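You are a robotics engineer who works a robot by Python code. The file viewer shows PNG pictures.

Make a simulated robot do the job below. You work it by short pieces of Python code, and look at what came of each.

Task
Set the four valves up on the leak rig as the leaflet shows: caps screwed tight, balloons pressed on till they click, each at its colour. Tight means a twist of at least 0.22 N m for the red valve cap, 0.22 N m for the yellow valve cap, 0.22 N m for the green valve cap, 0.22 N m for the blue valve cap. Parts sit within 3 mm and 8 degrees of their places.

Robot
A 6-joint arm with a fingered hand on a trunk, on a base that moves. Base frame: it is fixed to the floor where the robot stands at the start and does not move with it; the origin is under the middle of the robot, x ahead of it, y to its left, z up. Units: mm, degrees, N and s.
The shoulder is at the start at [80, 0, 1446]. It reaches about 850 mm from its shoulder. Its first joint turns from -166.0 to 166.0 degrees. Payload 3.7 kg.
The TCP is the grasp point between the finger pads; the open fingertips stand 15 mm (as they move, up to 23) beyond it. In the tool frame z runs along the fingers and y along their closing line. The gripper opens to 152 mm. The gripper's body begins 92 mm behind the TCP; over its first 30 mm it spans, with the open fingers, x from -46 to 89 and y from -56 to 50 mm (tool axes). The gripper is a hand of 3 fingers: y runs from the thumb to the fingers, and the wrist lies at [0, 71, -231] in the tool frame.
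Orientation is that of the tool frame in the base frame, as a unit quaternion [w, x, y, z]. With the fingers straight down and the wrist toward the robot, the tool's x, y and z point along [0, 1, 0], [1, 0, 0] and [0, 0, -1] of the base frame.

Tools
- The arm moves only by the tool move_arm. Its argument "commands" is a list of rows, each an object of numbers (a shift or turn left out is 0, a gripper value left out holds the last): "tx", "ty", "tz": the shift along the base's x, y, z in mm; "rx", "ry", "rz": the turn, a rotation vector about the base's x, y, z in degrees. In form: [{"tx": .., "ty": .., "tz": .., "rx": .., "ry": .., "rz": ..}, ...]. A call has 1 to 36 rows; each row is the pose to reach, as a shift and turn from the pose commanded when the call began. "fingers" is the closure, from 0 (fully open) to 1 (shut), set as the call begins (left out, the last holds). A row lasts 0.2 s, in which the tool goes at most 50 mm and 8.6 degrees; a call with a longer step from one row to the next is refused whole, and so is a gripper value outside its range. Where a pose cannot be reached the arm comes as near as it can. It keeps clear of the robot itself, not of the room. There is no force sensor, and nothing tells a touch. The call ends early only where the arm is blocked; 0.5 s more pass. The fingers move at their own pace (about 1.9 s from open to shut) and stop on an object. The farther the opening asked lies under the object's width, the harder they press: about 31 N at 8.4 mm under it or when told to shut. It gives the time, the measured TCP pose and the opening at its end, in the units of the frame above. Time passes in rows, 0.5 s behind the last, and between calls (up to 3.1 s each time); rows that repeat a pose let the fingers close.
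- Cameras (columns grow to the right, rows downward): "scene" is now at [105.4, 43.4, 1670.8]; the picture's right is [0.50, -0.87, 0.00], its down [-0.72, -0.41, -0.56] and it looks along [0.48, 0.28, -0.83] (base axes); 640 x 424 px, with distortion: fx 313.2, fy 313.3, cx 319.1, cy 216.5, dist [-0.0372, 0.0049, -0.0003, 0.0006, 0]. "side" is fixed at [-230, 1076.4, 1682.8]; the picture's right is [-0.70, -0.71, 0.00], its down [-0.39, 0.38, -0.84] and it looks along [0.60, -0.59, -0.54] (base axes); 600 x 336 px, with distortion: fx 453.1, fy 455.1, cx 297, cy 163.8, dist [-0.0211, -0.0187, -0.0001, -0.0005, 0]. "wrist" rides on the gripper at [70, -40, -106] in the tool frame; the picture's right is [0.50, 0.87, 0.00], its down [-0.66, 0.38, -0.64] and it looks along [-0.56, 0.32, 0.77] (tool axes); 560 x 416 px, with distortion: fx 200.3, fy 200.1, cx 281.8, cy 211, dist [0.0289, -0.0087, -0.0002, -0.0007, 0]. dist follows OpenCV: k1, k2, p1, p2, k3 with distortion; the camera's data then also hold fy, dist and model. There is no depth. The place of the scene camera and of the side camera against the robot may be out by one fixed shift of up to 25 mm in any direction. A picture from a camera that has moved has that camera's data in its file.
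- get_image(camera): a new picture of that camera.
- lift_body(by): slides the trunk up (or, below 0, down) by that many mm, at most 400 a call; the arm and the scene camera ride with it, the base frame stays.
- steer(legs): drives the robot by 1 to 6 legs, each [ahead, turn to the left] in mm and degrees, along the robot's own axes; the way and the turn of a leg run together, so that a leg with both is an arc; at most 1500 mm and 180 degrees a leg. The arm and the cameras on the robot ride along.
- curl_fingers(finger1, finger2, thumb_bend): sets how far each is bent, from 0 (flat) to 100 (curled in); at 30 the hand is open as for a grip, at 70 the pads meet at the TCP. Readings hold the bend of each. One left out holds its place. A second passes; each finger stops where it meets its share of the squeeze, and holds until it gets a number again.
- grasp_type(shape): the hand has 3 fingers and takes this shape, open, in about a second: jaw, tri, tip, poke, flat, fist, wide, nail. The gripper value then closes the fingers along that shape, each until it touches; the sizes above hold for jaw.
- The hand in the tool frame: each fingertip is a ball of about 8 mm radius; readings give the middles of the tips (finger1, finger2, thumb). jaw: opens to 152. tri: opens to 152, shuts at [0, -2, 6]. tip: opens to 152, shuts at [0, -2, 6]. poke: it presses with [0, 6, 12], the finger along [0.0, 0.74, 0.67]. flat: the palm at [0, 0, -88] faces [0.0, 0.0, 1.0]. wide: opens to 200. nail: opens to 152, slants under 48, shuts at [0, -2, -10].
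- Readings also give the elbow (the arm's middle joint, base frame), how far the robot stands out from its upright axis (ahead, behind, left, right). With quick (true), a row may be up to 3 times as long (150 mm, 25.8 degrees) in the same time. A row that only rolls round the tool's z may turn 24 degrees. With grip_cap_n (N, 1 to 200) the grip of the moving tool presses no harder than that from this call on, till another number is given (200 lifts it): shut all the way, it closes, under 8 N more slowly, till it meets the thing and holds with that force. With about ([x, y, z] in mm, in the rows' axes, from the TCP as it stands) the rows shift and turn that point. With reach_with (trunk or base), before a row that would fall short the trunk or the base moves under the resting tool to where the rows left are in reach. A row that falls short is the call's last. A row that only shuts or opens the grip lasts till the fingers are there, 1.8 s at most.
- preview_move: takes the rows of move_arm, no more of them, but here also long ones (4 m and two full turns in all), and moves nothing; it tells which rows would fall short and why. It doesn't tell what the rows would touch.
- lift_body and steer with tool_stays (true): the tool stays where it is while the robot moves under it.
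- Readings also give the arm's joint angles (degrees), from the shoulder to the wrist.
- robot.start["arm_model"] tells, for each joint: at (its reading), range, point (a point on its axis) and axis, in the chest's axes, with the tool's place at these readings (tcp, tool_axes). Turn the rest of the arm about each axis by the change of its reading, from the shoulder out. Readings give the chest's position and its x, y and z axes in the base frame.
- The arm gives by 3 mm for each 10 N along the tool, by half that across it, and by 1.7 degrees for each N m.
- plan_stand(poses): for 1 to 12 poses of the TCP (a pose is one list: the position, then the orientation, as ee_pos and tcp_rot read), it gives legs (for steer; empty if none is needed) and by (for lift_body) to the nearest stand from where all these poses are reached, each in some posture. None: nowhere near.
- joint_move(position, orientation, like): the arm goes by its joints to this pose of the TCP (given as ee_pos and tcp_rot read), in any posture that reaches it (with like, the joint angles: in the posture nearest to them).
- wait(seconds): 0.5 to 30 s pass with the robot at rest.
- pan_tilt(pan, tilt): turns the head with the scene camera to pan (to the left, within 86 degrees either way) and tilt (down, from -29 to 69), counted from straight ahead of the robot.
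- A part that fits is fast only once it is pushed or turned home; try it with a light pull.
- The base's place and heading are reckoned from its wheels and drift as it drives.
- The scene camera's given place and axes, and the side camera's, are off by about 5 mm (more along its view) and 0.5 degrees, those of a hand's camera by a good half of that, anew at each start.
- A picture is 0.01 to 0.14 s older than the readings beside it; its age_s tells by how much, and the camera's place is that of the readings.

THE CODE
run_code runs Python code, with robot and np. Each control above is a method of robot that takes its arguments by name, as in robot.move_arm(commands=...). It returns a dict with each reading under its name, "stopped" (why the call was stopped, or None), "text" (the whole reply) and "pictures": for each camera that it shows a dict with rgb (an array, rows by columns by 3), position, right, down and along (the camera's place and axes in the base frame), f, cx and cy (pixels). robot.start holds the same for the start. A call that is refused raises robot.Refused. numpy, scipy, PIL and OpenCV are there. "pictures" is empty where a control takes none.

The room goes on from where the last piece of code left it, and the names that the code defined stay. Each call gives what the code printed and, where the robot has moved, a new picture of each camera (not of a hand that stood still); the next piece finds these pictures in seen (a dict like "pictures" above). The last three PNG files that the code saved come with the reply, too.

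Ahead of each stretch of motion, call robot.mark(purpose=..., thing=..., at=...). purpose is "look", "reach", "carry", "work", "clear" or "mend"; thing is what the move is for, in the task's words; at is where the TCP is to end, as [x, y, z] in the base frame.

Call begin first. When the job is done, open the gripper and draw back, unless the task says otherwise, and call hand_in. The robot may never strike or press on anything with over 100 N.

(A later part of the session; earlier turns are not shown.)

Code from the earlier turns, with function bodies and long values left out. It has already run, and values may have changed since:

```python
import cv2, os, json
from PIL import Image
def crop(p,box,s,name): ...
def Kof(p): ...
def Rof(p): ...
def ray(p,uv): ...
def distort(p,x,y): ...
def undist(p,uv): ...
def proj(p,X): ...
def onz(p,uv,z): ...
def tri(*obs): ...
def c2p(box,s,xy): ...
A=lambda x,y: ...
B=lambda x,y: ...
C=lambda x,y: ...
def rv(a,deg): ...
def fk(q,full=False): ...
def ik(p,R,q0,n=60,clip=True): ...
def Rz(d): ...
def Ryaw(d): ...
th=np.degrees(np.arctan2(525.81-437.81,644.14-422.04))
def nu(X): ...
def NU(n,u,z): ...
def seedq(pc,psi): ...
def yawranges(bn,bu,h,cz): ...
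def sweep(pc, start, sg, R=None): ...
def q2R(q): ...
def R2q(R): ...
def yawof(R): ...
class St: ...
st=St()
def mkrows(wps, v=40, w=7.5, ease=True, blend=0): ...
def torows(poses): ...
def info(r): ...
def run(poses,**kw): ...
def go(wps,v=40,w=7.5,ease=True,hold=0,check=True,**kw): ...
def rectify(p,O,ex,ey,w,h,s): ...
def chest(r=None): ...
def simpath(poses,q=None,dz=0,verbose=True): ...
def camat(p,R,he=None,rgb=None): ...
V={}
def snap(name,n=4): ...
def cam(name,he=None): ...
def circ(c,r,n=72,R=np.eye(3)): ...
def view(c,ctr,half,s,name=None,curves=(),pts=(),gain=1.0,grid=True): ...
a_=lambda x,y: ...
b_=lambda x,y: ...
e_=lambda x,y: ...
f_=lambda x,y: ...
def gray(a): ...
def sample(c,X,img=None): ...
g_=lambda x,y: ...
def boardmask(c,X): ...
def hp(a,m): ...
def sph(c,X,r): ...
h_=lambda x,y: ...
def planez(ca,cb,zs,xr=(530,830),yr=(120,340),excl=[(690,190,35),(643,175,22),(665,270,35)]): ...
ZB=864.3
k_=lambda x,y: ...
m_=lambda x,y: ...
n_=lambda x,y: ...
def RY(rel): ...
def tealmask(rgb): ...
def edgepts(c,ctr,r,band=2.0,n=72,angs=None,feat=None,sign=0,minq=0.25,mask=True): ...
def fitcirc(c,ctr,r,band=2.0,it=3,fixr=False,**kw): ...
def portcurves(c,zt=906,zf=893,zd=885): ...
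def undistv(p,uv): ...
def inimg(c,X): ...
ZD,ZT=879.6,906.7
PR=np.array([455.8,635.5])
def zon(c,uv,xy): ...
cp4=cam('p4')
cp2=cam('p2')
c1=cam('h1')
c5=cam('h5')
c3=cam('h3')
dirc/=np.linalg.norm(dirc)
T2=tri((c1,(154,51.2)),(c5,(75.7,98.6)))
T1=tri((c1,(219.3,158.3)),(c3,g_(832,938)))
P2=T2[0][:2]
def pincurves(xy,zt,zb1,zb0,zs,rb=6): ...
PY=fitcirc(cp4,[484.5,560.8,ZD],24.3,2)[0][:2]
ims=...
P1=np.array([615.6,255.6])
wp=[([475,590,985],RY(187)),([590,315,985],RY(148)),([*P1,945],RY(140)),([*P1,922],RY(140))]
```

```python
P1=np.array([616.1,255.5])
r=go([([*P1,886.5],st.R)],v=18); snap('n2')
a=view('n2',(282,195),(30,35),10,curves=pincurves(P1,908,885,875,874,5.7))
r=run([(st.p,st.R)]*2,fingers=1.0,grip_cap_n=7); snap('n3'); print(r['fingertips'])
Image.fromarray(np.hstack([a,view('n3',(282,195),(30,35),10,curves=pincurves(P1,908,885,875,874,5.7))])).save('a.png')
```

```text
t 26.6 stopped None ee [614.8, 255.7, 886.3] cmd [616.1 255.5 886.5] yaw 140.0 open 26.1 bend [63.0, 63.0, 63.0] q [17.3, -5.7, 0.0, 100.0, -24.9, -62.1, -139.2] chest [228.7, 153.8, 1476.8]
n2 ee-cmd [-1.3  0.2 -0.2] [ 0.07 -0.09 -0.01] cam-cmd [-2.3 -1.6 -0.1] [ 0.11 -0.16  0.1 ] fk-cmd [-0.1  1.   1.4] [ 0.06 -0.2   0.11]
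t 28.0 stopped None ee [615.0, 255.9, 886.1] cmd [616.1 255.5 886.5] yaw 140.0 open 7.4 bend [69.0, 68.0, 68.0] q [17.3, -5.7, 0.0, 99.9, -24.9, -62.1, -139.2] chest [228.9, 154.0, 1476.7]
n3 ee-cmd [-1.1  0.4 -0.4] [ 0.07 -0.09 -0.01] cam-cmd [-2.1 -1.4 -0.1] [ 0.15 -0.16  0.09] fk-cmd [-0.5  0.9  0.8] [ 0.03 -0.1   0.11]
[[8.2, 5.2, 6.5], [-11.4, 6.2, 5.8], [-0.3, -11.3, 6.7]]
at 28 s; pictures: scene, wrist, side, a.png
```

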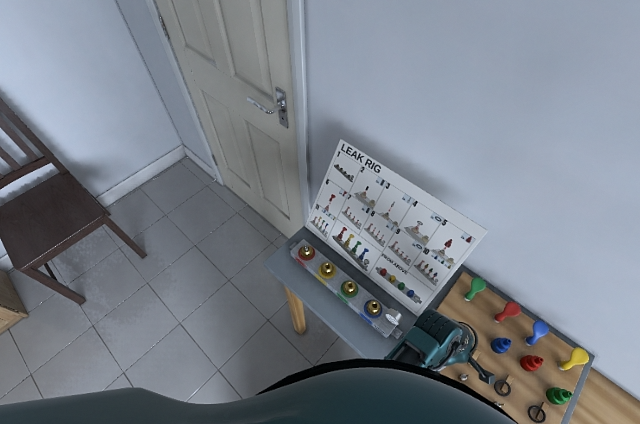

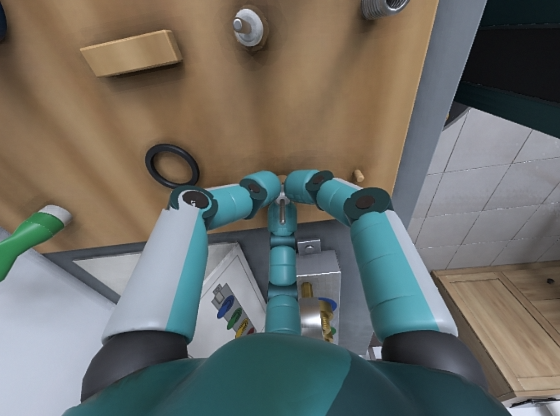

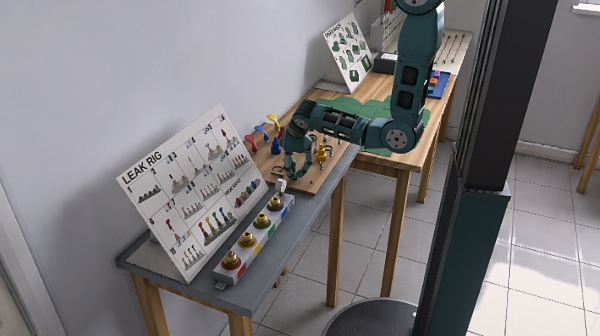

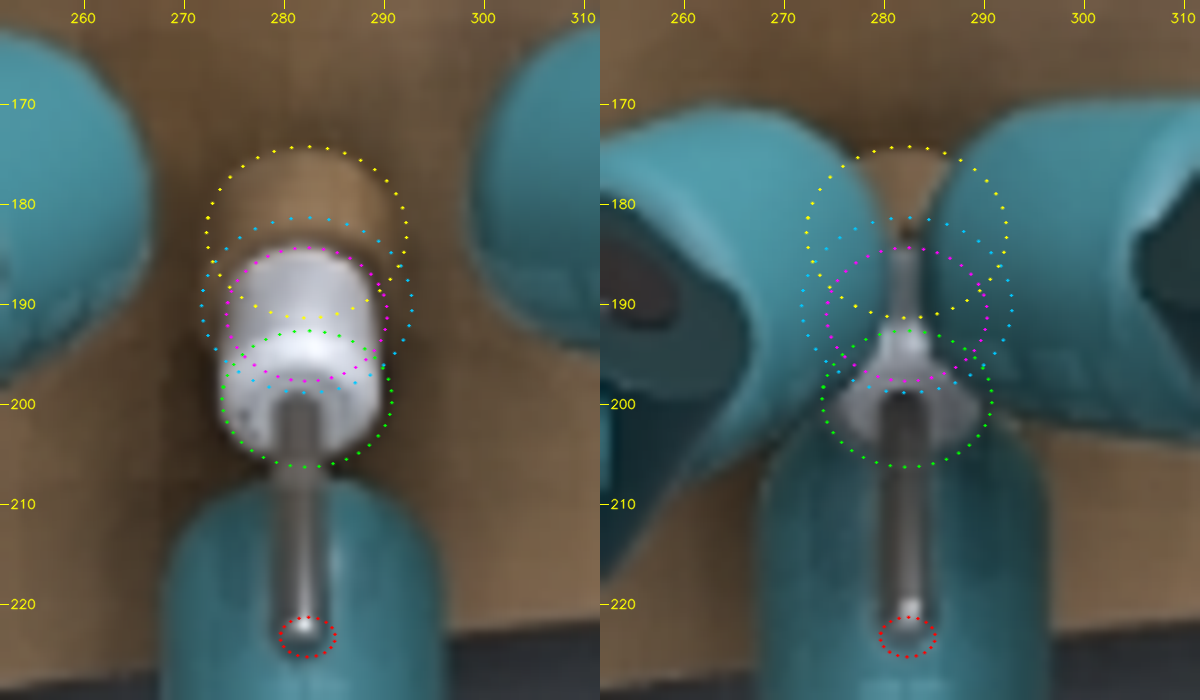

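```python
robot.mark(purpose='carry',thing='pin into the red port spring',at=[*PR,929])
wp=[([*P1,915],RY(140)),([595,305,990],RY(143)),([475,590,985],RY(160)),([*PR,965],RY(165)),([*PR,955],RY(165))]
r=go(wp,v=[20,40,45,35,15]); snap('n4')
c=cam('n4');f=fitcirc(c,[*PR,ZD],24.3,2.5);print(f)
xy=f[0][:2]
view('n4',(282,185),(45,50),10,'a.png',gain=1.3,curves=[circ([*xy,ZD],24.3),circ([*xy,916.7],5.2),circ([*xy,ZT],7),circ(st.p+[0,0,21.5],1.6),circ(st.p+[0,0,-1.5],5.7)])
```

```text
t 31.5 stopped None ee [453.7, 635.3, 956.2] cmd [455.8 635.5 955. ] yaw -194.9 open 7.7 bend [69.0, 68.0, 68.0] q [-43.8, 24.4, 0.0, 74.7, -37.8, -85.5, -110.1] chest [228.7, 153.9, 1476.7]
n4 ee-cmd [-2.1 -0.2  1.2] [-0.24 -0.09  0.12] cam-cmd [-1.1 -0.6  1.4] [-0.1  -0.02  0.02] fk-cmd [-0.7  0.5  1.6] [-0.12 -0.08  0.06]
(array([455.94 , 635.421, 879.6  ]), 24.39, 53, 0.09)
a.png origin (237, 135) scale 10
at 31 s; pictures: scene, wrist, side, a.png
```

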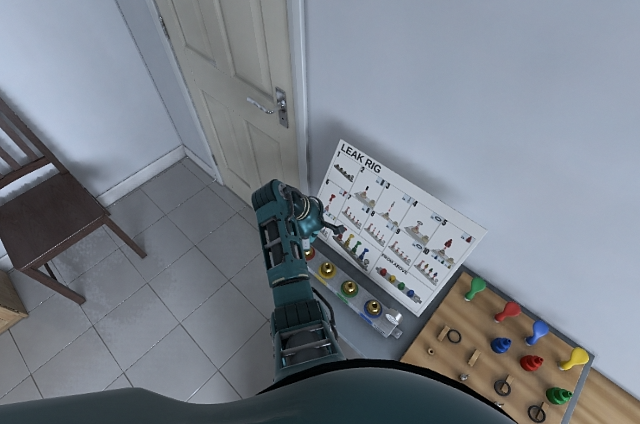

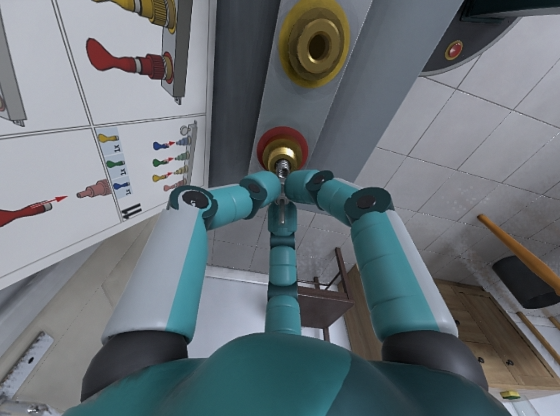

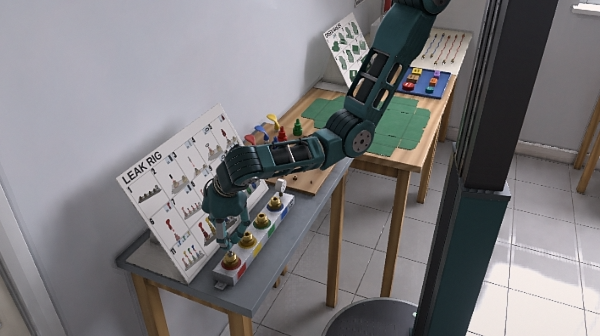

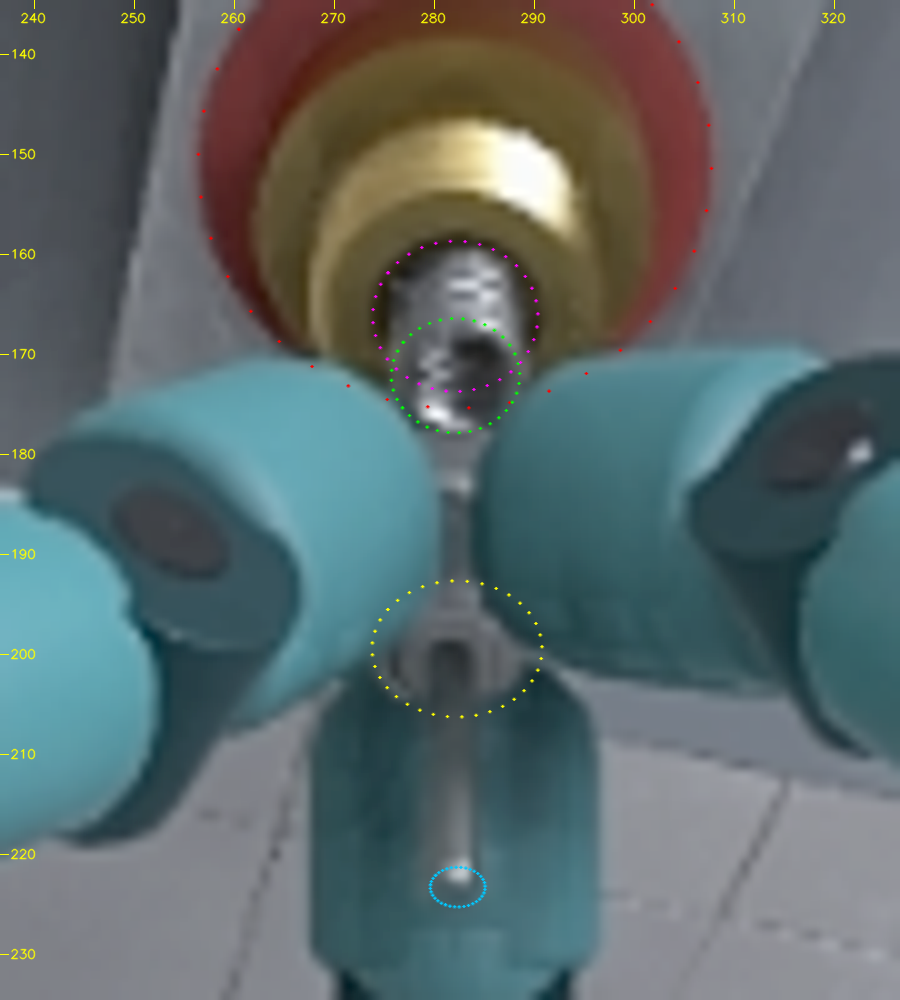

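```python
PR=np.array([455.9,635.5])
r=go([([*PR,942],st.R),([*PR,929],st.R)],v=[10,5]); snap('n5')
c=cam('n5');f=fitcirc(c,[*PR,ZD],24.3,2.5);print(f)
xy=f[0][:2]
view('n5',(282,185),(45,50),10,'a.png',gain=1.3,curves=[circ([*xy,ZD],24.3),circ([*xy,916.7],5.2),circ([*xy,ZT],7),circ(st.p+[0,0,21.5],1.6),circ(st.p+[0,0,-1.5],5.7)])
```

```text
t 32.7 stopped None ee [453.2, 635.1, 929.2] cmd [455.9 635.5 929. ] yaw -194.9 open 7.7 bend [69.0, 68.0, 68.0] q [-43.8, 24.5, 0.0, 69.0, -38.2, -81.0, -106.7] chest [228.6, 153.7, 1476.8]
n5 ee-cmd [-2.7 -0.4  0.2] [-0.08 -0.09  0.12] cam-cmd [-1.4 -1.8  0.1] [-0.18 -0.13  0.04] fk-cmd [-0.8  0.6  2.3] [-0.1  -0.09  0.16]
(array([455.993, 635.368, 879.6  ]), 24.33, 39, 0.09)
a.png origin (237, 135) scale 10
at 33 s; pictures: scene, wrist, side, a.png
```

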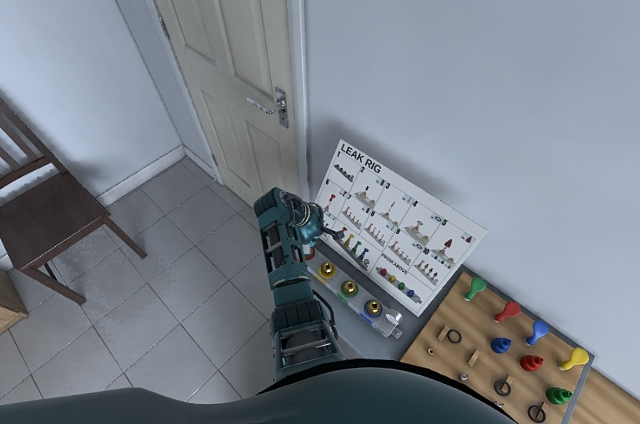

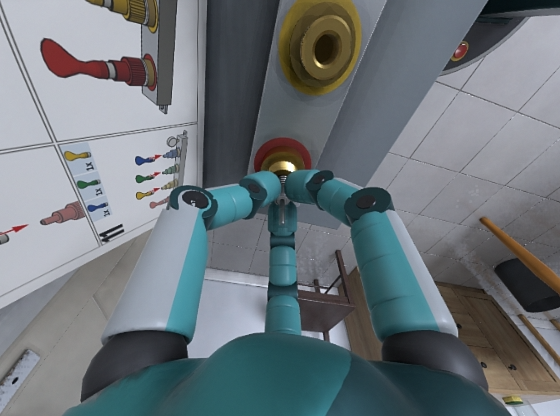

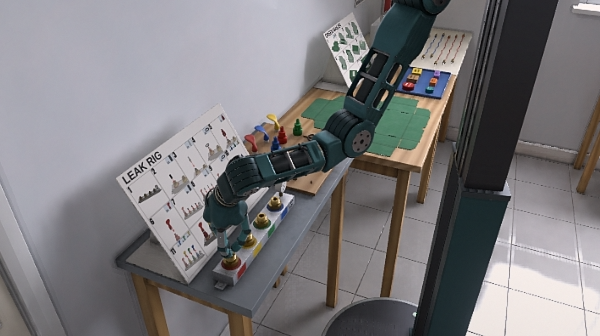

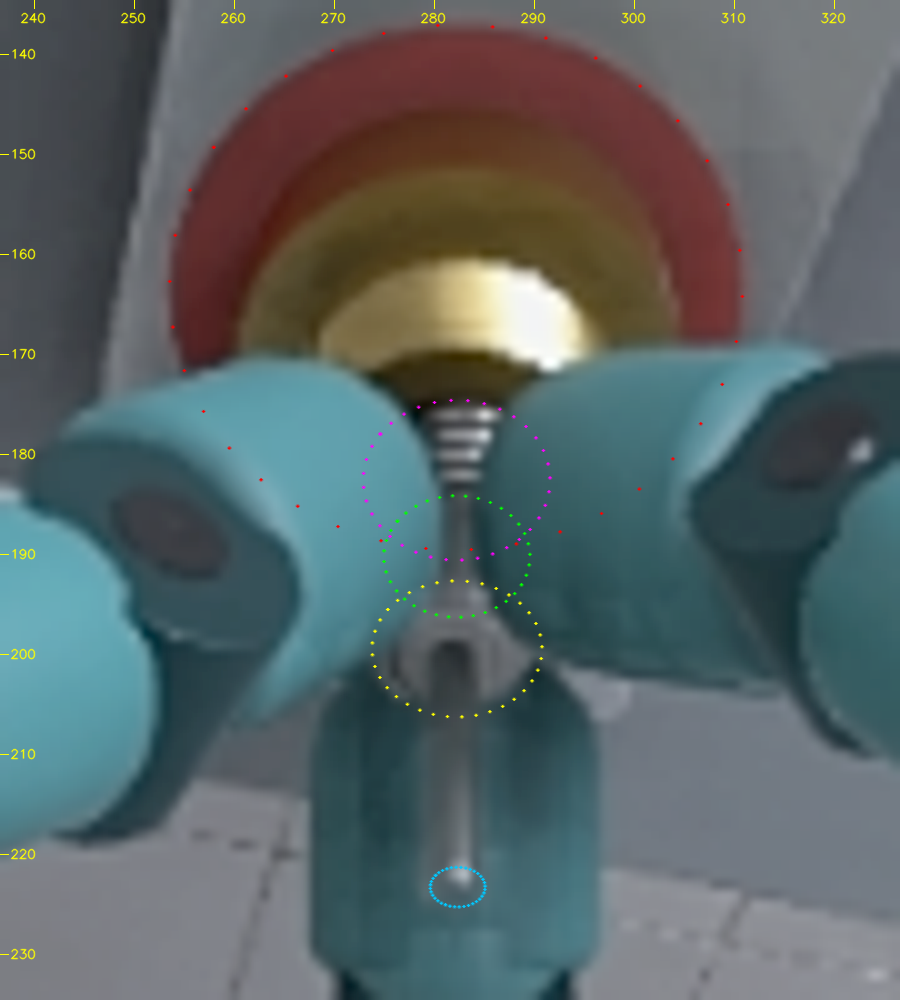

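```python
robot.mark(purpose='clear',thing='pin in the red port',at=[*PR,978])
r=run([(st.p,st.R)]*2+mkrows([([*PR,978],st.R)],v=22),fingers=0.70); snap('n6'); print(r['fingertips'])
c=cam('n6');f=fitcirc(c,[*PR,ZD],24.3,2.5);print(f)
xy=f[0][:2]
view('n6',(282,160),(40,40),10,'a.png',gain=1.3,curves=[circ([*xy,ZD],24.3),circ([*xy,916.7],5.5),circ([*xy,926.7],5.5),circ([*xy,949.7],1.6)])
def fitring(c,xy,z,ro=16,ri=12):
    lum=lambda col:np.log(col.sum(-1)+20)
    o=fitcirc(c,[*xy,z],ro,2.5,feat=lum,sign=1); i=fitcirc(c,o[0],ri,2,feat=lum,sign=-1); return o,i
for nm,uv in (('h1',(158.5,142)),('n1',(190,146)),('n3',(172,165))):
    c=cam(nm)
    for z in (864,866.3,869):
        print(nm,z,fitring(c,onz(c,uv,z)[:2],z))
view('n3',(180,165),(50,35),9,'b.png',gain=1.3)
```

```text
t 35.3 stopped None ee [454.6, 634.0, 979.4] cmd [455.9 635.5 978. ] yaw -194.9 open 46.5 bend [58.0, 58.0, 58.0] q [-43.8, 24.5, 0.0, 79.7, -37.6, -89.4, -113.2] chest [228.7, 154.1, 1476.7]
n6 ee-cmd [-1.3 -1.5  1.4] [-0.08 -0.09  0.12] cam-cmd [-2.  -3.3  1.2] [-0.14 -0.02  0.06] fk-cmd [-1.1 -0.   2.3] [ 0.01 -0.06  0.13]
[[26.6, 16.0, 6.2], [-27.0, 14.8, 5.7], [-0.5, -30.8, 6.2]]
(array([456.644, 635.596, 879.6  ]), 24.27, 72, 0.08)
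a.png origin (242, 120) scale 10
h1 864 ((array([694.513, 259.962, 864.   ]), 17.87, 71, 0.29), (array([694.538, 260.107, 864.   ]), 12.79, 72, 0.18))
h1 866.3 ((array([693.06 , 259.288, 866.3  ]), 17.9, 71, 0.26), (array([693.133, 259.155, 866.3  ]), 12.67, 72, 0.19))
h1 869 ((array([691.55 , 258.042, 869.   ]), 17.55, 72, 0.29), (array([691.54 , 258.082, 869.   ]), 12.52, 72, 0.18))
n1 864 ((array([693.517, 258.902, 864.   ]), 17.58, 69, 0.2), (array([693.16 , 258.742, 864.   ]), 12.56, 72, 0.21))
n1 866.3 ((array([692.629, 257.771, 866.3  ]), 17.34, 69, 0.2), (array([692.373, 257.582, 866.3  ]), 12.43, 72, 0.19))
n1 869 ((array([691.623, 256.4  , 869.   ]), 17.05, 69, 0.2), (array([691.321, 256.197, 869.   ]), 12.17, 72, 0.22))
n3 864 ((array([692.895, 257.361, 864.   ]), 15.97, 59, 0.21), (array([694.048, 259.051, 864.   ]), 12.62, 69, 0.16))
n3 866.3 ((array([691.821, 255.932, 866.3  ]), 15.69, 58, 0.21), (array([692.934, 257.582, 866.3  ]), 12.39, 69, 0.19))
n3 869 ((array([691.627, 256.446, 869.   ]), 17.38, 60, 0.18), (array([691.679, 255.826, 869.   ]), 12.08, 70, 0.18))
b.png origin (130, 130) scale 9
at 35 s; pictures: scene, wrist, side, a.png, b.png
```

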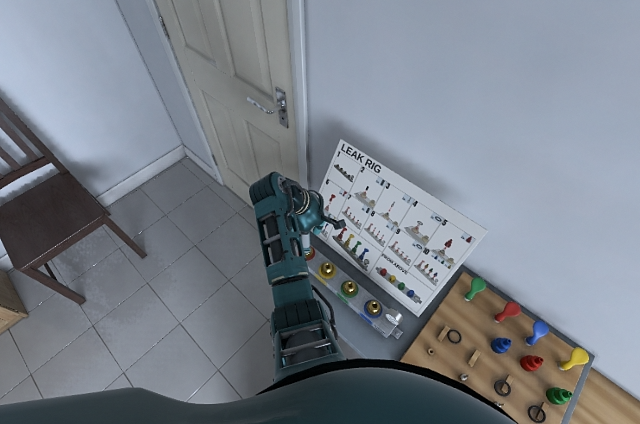

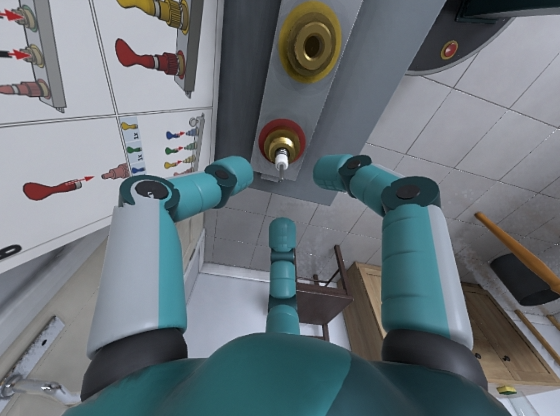

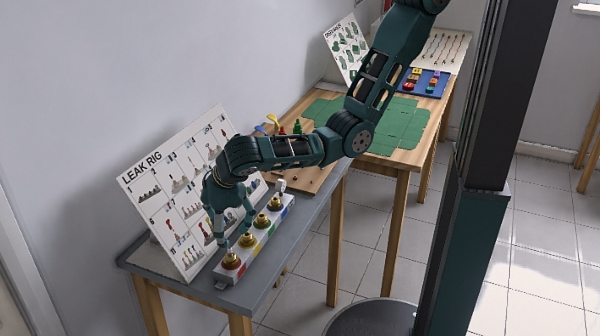

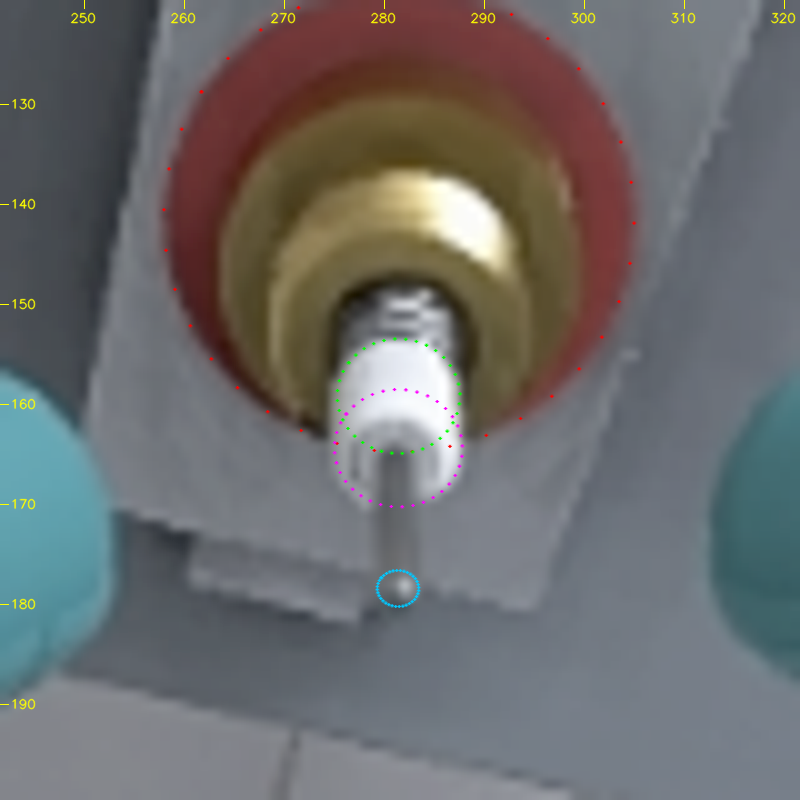

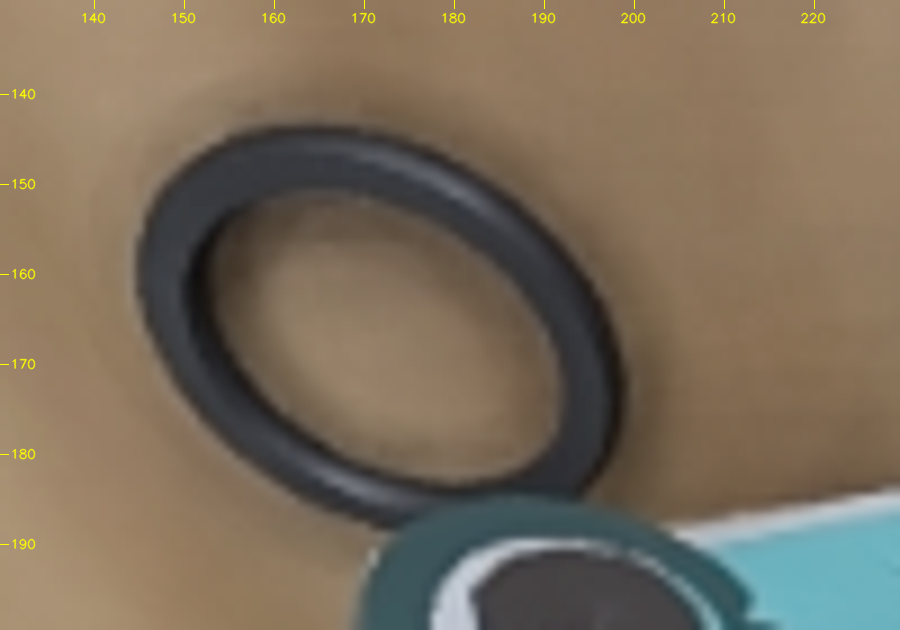

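```python
c1=cam('h1');cn1=cam('n1')
RG1=np.array([692.7,257.7]);print('ring',nu([*RG1,0]))
for uv in [(656,650),(682,683),(785,598),(803,636)]:
    print(nu(onz(c1,g_(*uv),874.5)))
for uv in [(500,188),(545,277),(778,130),(803,228)]:
    print('ridge2',nu(onz(cn1,g_(*uv),874.5)))
print(tri((cn1,g_(500,188)),(c1,g_(387,319)),(cam('h3'),g_(99,503))),tri((cn1,g_(545,277)),(c1,g_(433,370)),(cam('h3'),g_(172,569))))
O=NU(680,50,874.5)
im=rectify(c1,NU(670,40,868),Rz(th)@[1,0,0],Rz(th)@[0,-1,0],120,100,8)
Image.fromarray(im).save('a.png')
```

```text
ring [738.918 -15.582   0.   ]
[745.113   4.352 874.5  ]
[745.394  15.607 874.5  ]
[700.612   3.617 874.5  ]
[702.636  14.912 874.5  ]
ridge2 [743.829 -81.043 874.5  ]
ridge2 [744.182 -70.361 874.5  ]
ridge2 [701.001 -80.238 874.5  ]
ridge2 [702.307 -69.445 874.5  ]
(array([723.025, 199.065, 872.483]), [0.42, 0.65, 0.37]) (array([718.819, 209.058, 872.623]), [0.04, 0.41, 0.45])
at 35 s; pictures: a.png
```

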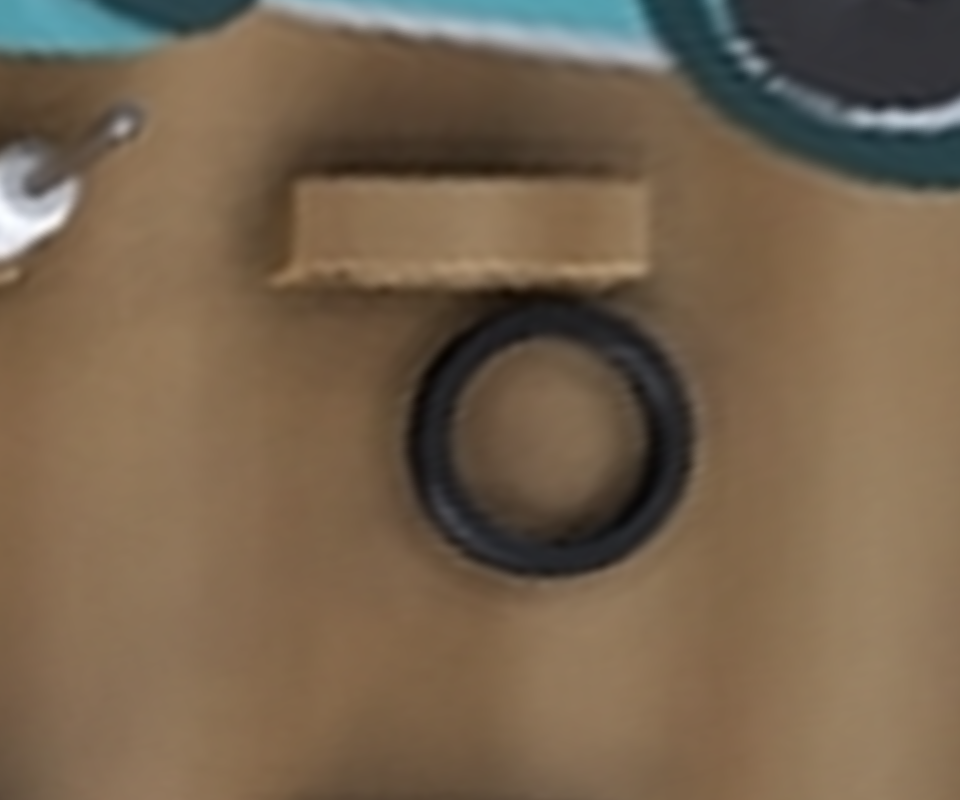

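```python
def dirv(rel): return np.array([np.cos(np.radians(th+rel)),np.sin(np.radians(th+rel))])
G1=RG1-2.5*dirv(106)
robot.mark(purpose='reach',thing='O-ring for the red valve',at=[*G1,872])
r=robot.grasp_type(shape='nail'); st.last=r; info(r); print(r['fingertips'])
wp=[([480,590,995],RY(158)),([640,340,990],RY(118)),([*G1,935],RY(106)),([*G1,900],RY(106))]
r=go(wp,v=[40,45,35,20],fingers=0.712); snap('r1'); print(r['fingertips'])
c=cam('r1');print(fitring(c,RG1,866.4,17.3,12.6))
view('r1',(282,180),(80,60),7,'a.png',gain=1.3,curves=[sph(c,st.p+st.R@t,8) for t in V['r1']['tips']]+[circ([*RG1,866.4],15)])
```

```text
t 36.2 stopped None ee [454.5, 633.7, 979.1] cmd [455.9 635.5 978. ] yaw -194.9 open 142.8 bend [31.0, 30.0, 32.0] q [-43.8, 24.5, 0.0, 79.6, -37.6, -89.4, -113.2] chest [228.7, 153.9, 1476.7]
[[71.8, 42.4, 7.7], [-72.0, 42.2, 6.3], [0.1, -82.2, 7.0]]
t 39.5 stopped None ee [691.4, 253.8, 900.3] cmd [694.2 255.7 900. ] yaw 105.8 open 43.1 bend [63.0, 63.0, 50.0] q [17.0, 12.6, 0.0, 80.7, -37.8, -79.9, -107.8] chest [228.8, 153.7, 1476.8]
r1 ee-cmd [-2.8 -1.9  0.3] [ 0.11  0.04 -0.16] cam-cmd [-3.7 -1.7 -0.4] [ 0.03  0.19 -0.13] fk-cmd [-1.4  0.   0.8] [-0.01  0.08 -0.09]
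[[26.1, 15.8, -10.0], [-26.2, 14.8, -10.5], [-0.5, -30.3, -10.7]]
((array([694.156, 259.423, 866.4  ]), 17.4, 70, 0.2), (array([694.153, 259.229, 866.4  ]), 12.54, 72, 0.15))
a.png origin (202, 120) scale 7
at 39 s; pictures: scene, wrist, side, a.png
```

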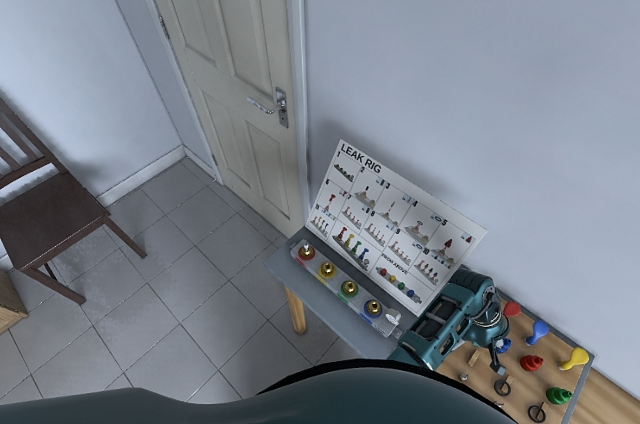

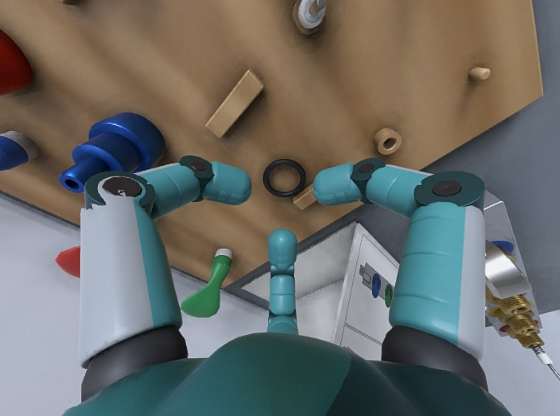

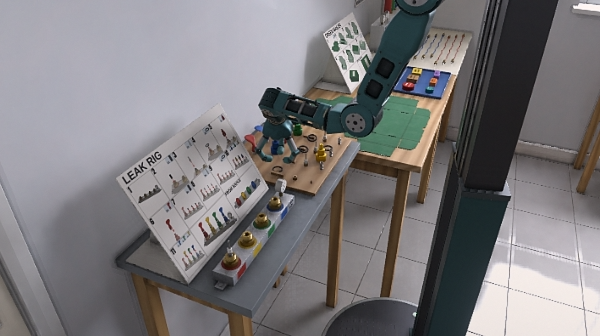

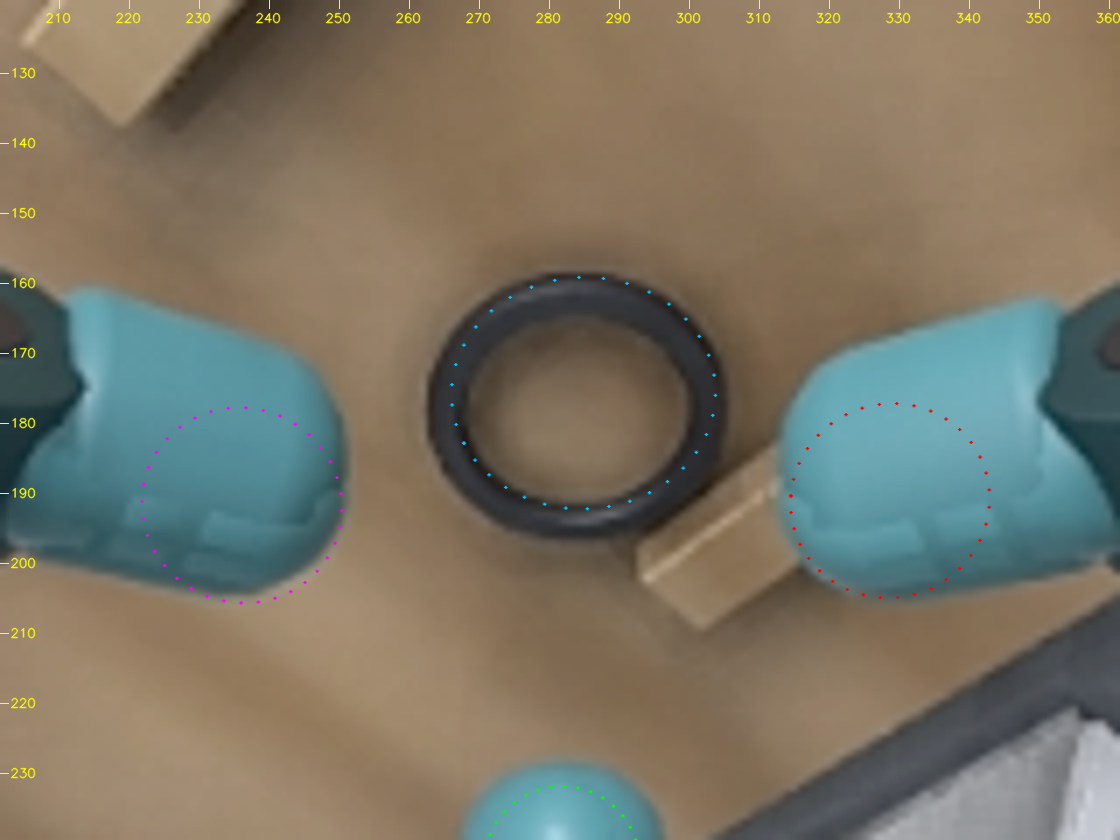

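```python
RG1=np.array([694.15,259.3])
def foot(xy,rel,r0,r1=60,z=872.5,w=10.8):
    out=[]
    for d in (60,-60,180):
        e=dirv(rel+d);t=dirv(rel+d+90)
        a=np.linspace(-np.pi/2,np.pi/2,30)
        pts=[xy+e*(r0+8-8*np.cos(x))+t*w*np.sin(x) for x in a]+[xy+e*r+t*s*w for s in (1,-1) for r in np.arange(r0+8,r1,.6)]
        out.append(np.c_[np.array(pts),np.full(len(pts),z)])
    return out
def topview(c,xy,z,half=60,s=7,curves=()):
    en,eu=Rz(th)@[1,0,0],Rz(th)@[0,1,0];O=np.array([*xy,z])+half*eu+half*en
    im=rectify(c,O,-eu,-en,2*half,2*half,s).copy()
    for i,cu in enumerate(curves):
        for X in cu: cv2.circle(im,(int(-(X-O)@eu*s),int(-(X-O)@en*s)),1,[(255,0,0),(0,255,0),(255,0,255)][i%3],-1)
    return im
G1=RG1-2.5*dirv(106)
sh=np.array([1.45,1.6])
Image.fromarray(np.hstack([topview(cam('h1'),RG1-sh,872.5,55,6,foot(G1-sh,rel,21.5)+foot(G1-sh,rel,15,25)) for rel in (106,110)])).save('a.png')
```

```text
at 39 s; pictures: a.png
```

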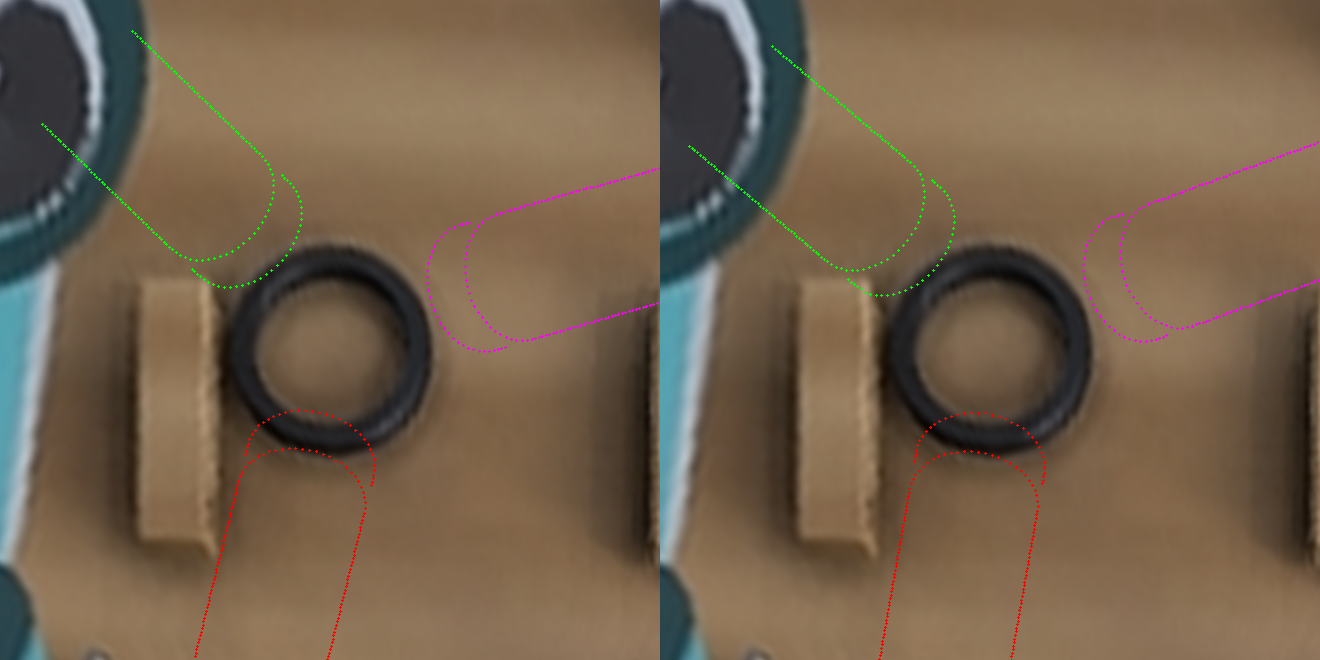

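```python
ct=camat(np.zeros(3),np.eye(3))
def thumbpt(uv,off=10.5):
    o,d=ray(ct,uv); t=(off-o[0])/d[0]; X=o+t*d; return round(-X[1],1),round(X[2],1)
Image.fromarray(np.hstack([view('r1',(170,220),(100,90),4,gain=1.3),view('n3',(190,220),(100,90),4,gain=1.3)])).save('a.png')
print('nail DIP',thumbpt((201,166)),'PIP',thumbpt((120,187),13),'jaw8 DIP',thumbpt((254,188)),'PIP',thumbpt((197,198),13),'jaw46 DIP',thumbpt((223,174)),'PIP',thumbpt((151,190),13))
crop(seen['side'],(240,85,330,185),10,'b.png')
```

```text
nail DIP (np.float64(51.3), np.float64(-18.0)) PIP (np.float64(67.2), np.float64(-51.9)) jaw8 DIP (np.float64(23.6), np.float64(-16.1)) PIP (np.float64(45.9), np.float64(-43.2)) jaw46 DIP (np.float64(40.8), np.float64(-16.3)) PIP (np.float64(59.9), np.float64(-48.1))
at 39 s; pictures: a.png, b.png
```

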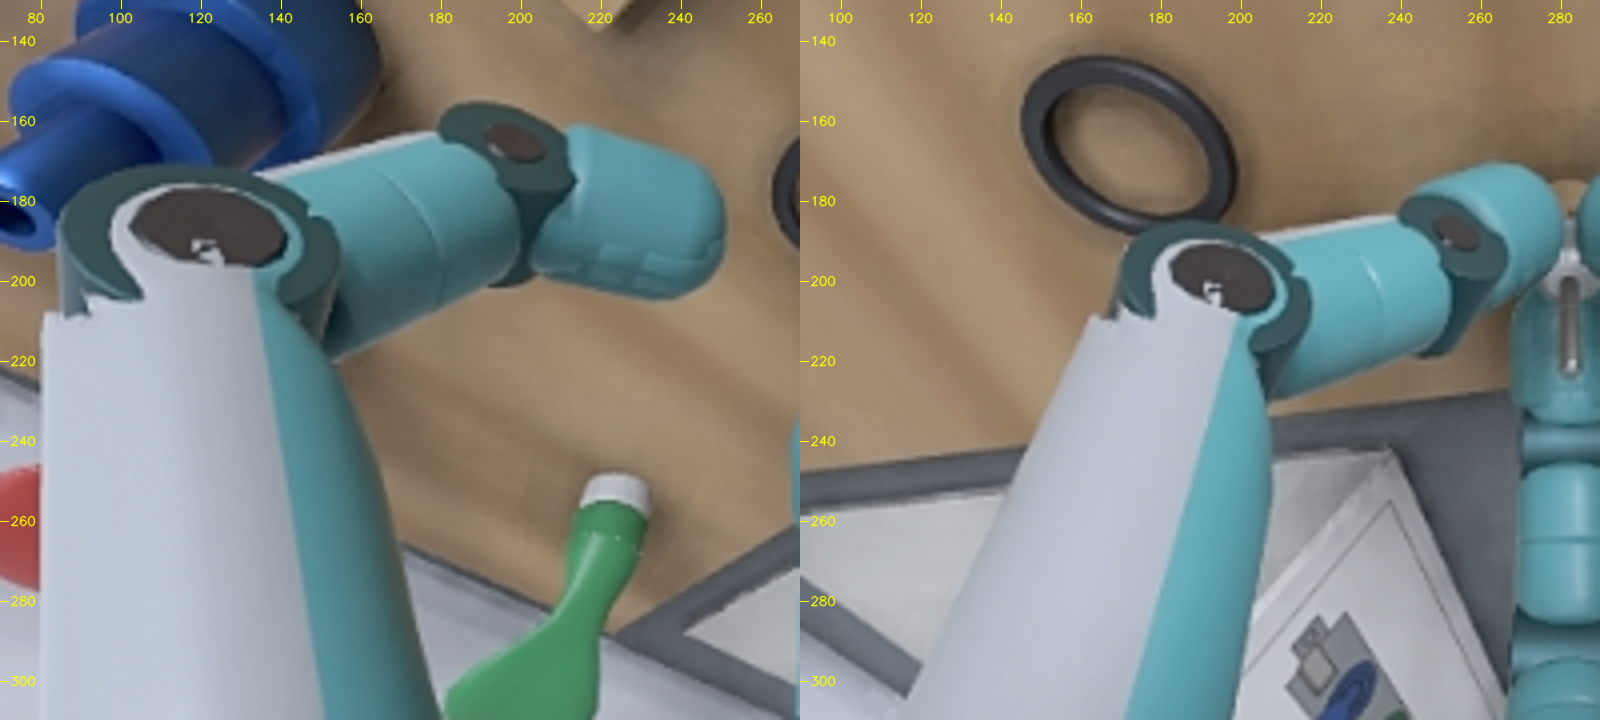

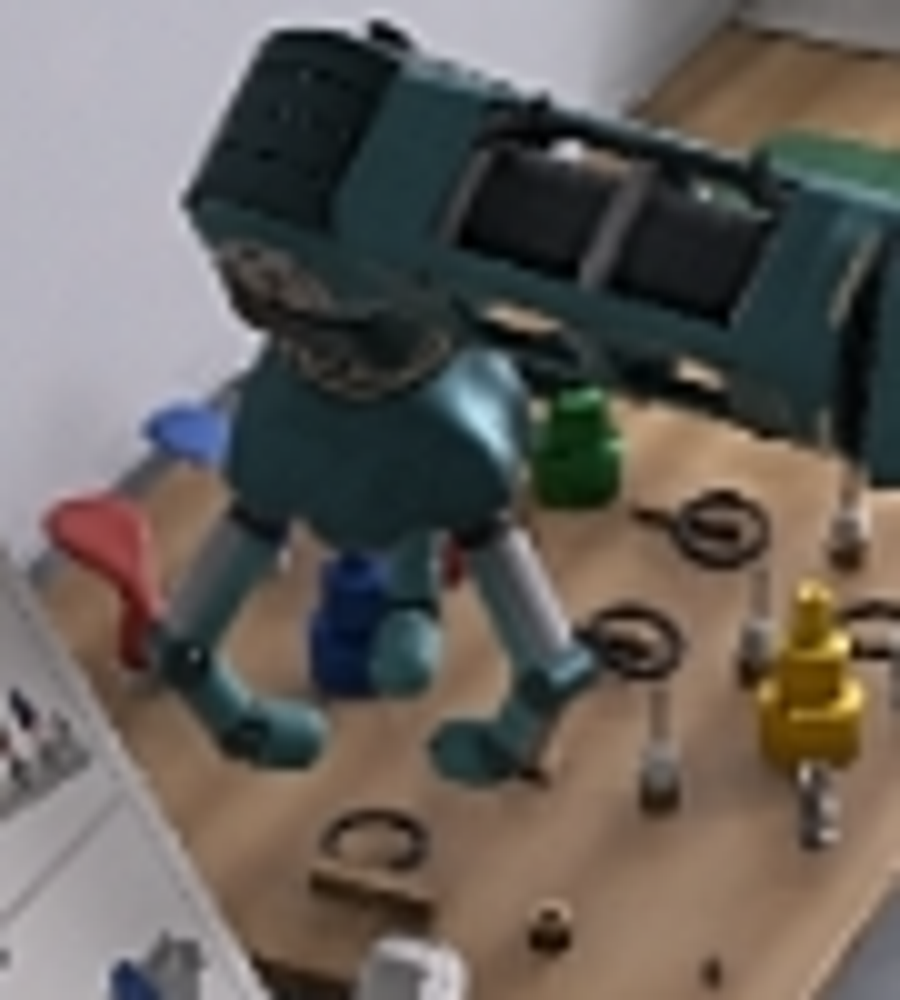

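```python
print('blue cap',nu(onz(cam('r1'),(128,143),ZB)))
G1=RG1-2.3*dirv(106)
r=go([([*G1,872],st.R),([*G1,861.5],st.R)],v=[15,6]); snap('r2'); print(r['fingertips'])
c=cam('r2');print(fitring(c,RG1,866.4,17.3,12.6))
view('r2',(282,200),(80,60),7,'a.png',gain=1.3,curves=[sph(c,st.p+st.R@t,8) for t in V['r2']['tips']]+[circ([*RG1,866.4],15)])
```

```text
blue cap [ 801.461 -111.707  864.3  ]
t 40.7 stopped None ee [693.0, 256.8, 861.5] cmd [695.6 257.5 861.5] yaw 105.8 open 43.3 bend [63.0, 63.0, 50.0] q [16.8, 14.2, 0.0, 70.1, -39.2, -73.0, -101.9] chest [228.8, 153.8, 1476.7]
r2 ee-cmd [-2.6 -0.7  0. ] [ 0.11  0.04 -0.16] cam-cmd [-1.2 -1.  -0.1] [ 0.04  0.14 -0.08] fk-cmd [-0.6  0.2  1.4] [-0.04  0.1  -0.09]
[[26.1, 15.8, -10.0], [-26.2, 14.8, -10.5], [-0.5, -30.3, -10.7]]
((array([692.861, 258.814, 866.4  ]), 17.65, 63, 0.2), (array([693.193, 258.305, 866.4  ]), 12.32, 72, 0.21))
a.png origin (202, 140) scale 7
at 41 s; pictures: scene, wrist, side, a.png
```

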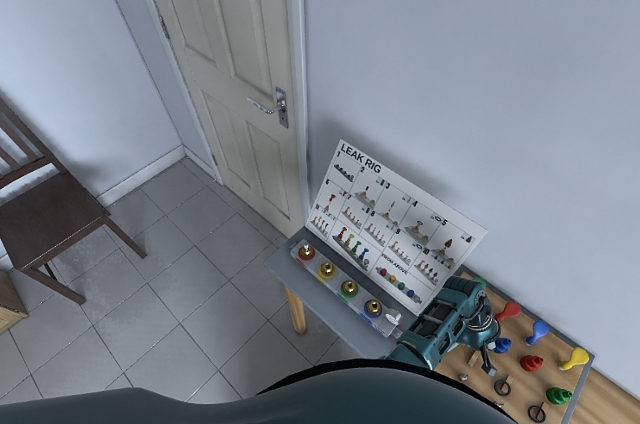

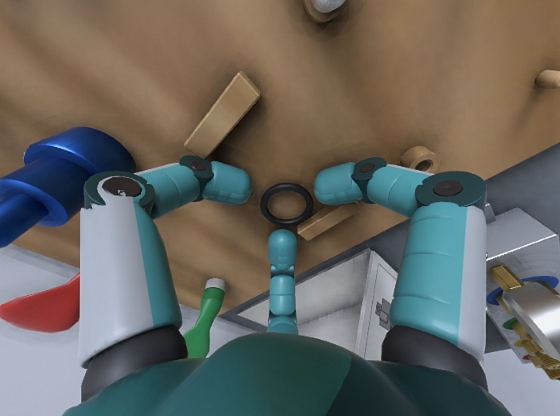

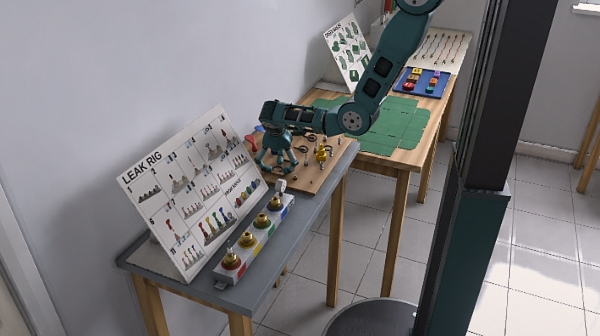

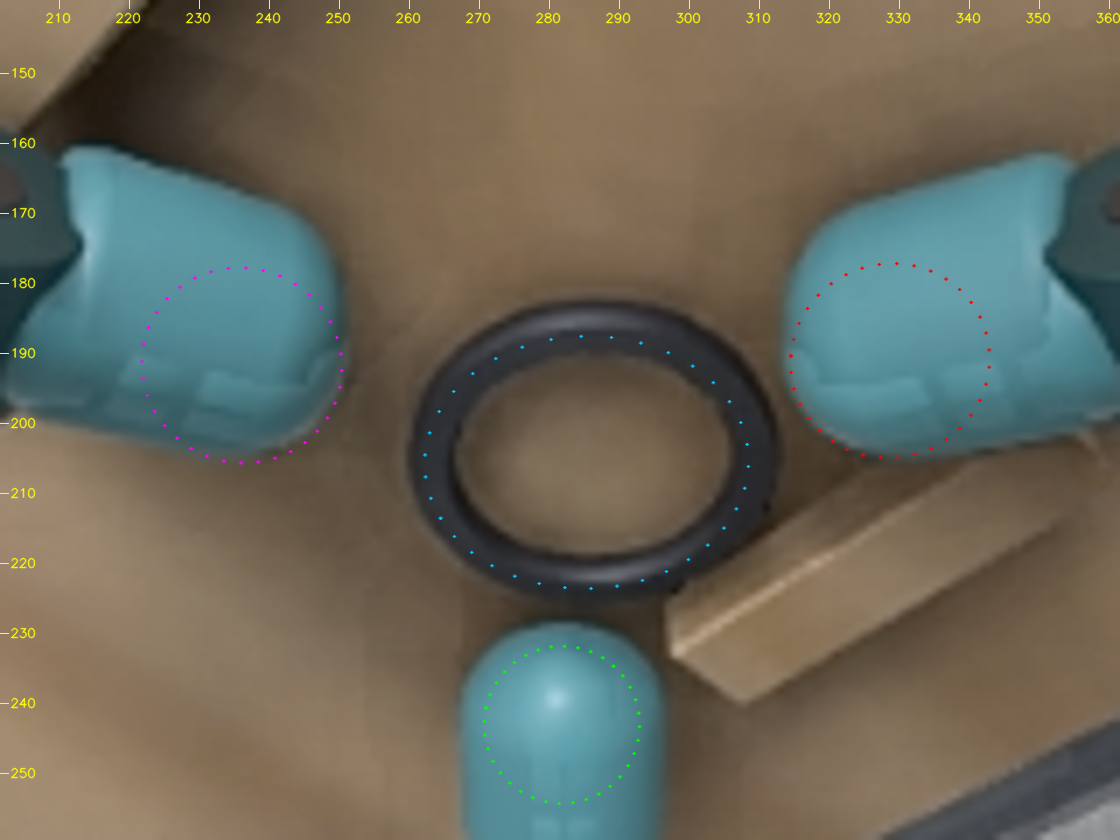

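```python
r=go([([*G1,860],st.R)],v=6); snap('r3'); print(r['fingertips'])
c=cam('r3');print(fitring(c,RG1,866.4,17.3,12.6))
def diffview(a,b,ctr,half,s):
    A_,B_=gray(view(a,ctr,half,s,grid=False)),gray(view(b,ctr,half,s,grid=False))
    return np.clip(128+3*(B_-A_),0,255).astype(np.uint8)
Image.fromarray(diffview('r2','r3',(280,170),(270,160),2)).save('a.png')
```

```text
t 41.4 stopped None ee [694.4, 255.9, 860.9] cmd [695.6 257.5 860. ] yaw 105.8 open 43.3 bend [63.0, 63.0, 50.0] q [16.8, 14.3, 0.0, 69.7, -39.2, -72.7, -101.6] chest [228.9, 153.8, 1476.7]
r3 ee-cmd [-1.2 -1.6  0.9] [ 0.11  0.04 -0.16] cam-cmd [-2.  -1.6 -0.5] [-0.02  0.07 -0.09] fk-cmd [-0.1  0.7  1.7] [ 0.08  0.02 -0.14]
[[26.1, 15.8, -10.0], [-26.2, 14.8, -10.5], [-0.5, -30.3, -10.7]]
((array([692.425, 258.562, 866.4  ]), 17.71, 63, 0.18), (array([692.768, 257.895, 866.4  ]), 12.26, 72, 0.21))
at 41 s; pictures: scene, wrist, side, a.png
```

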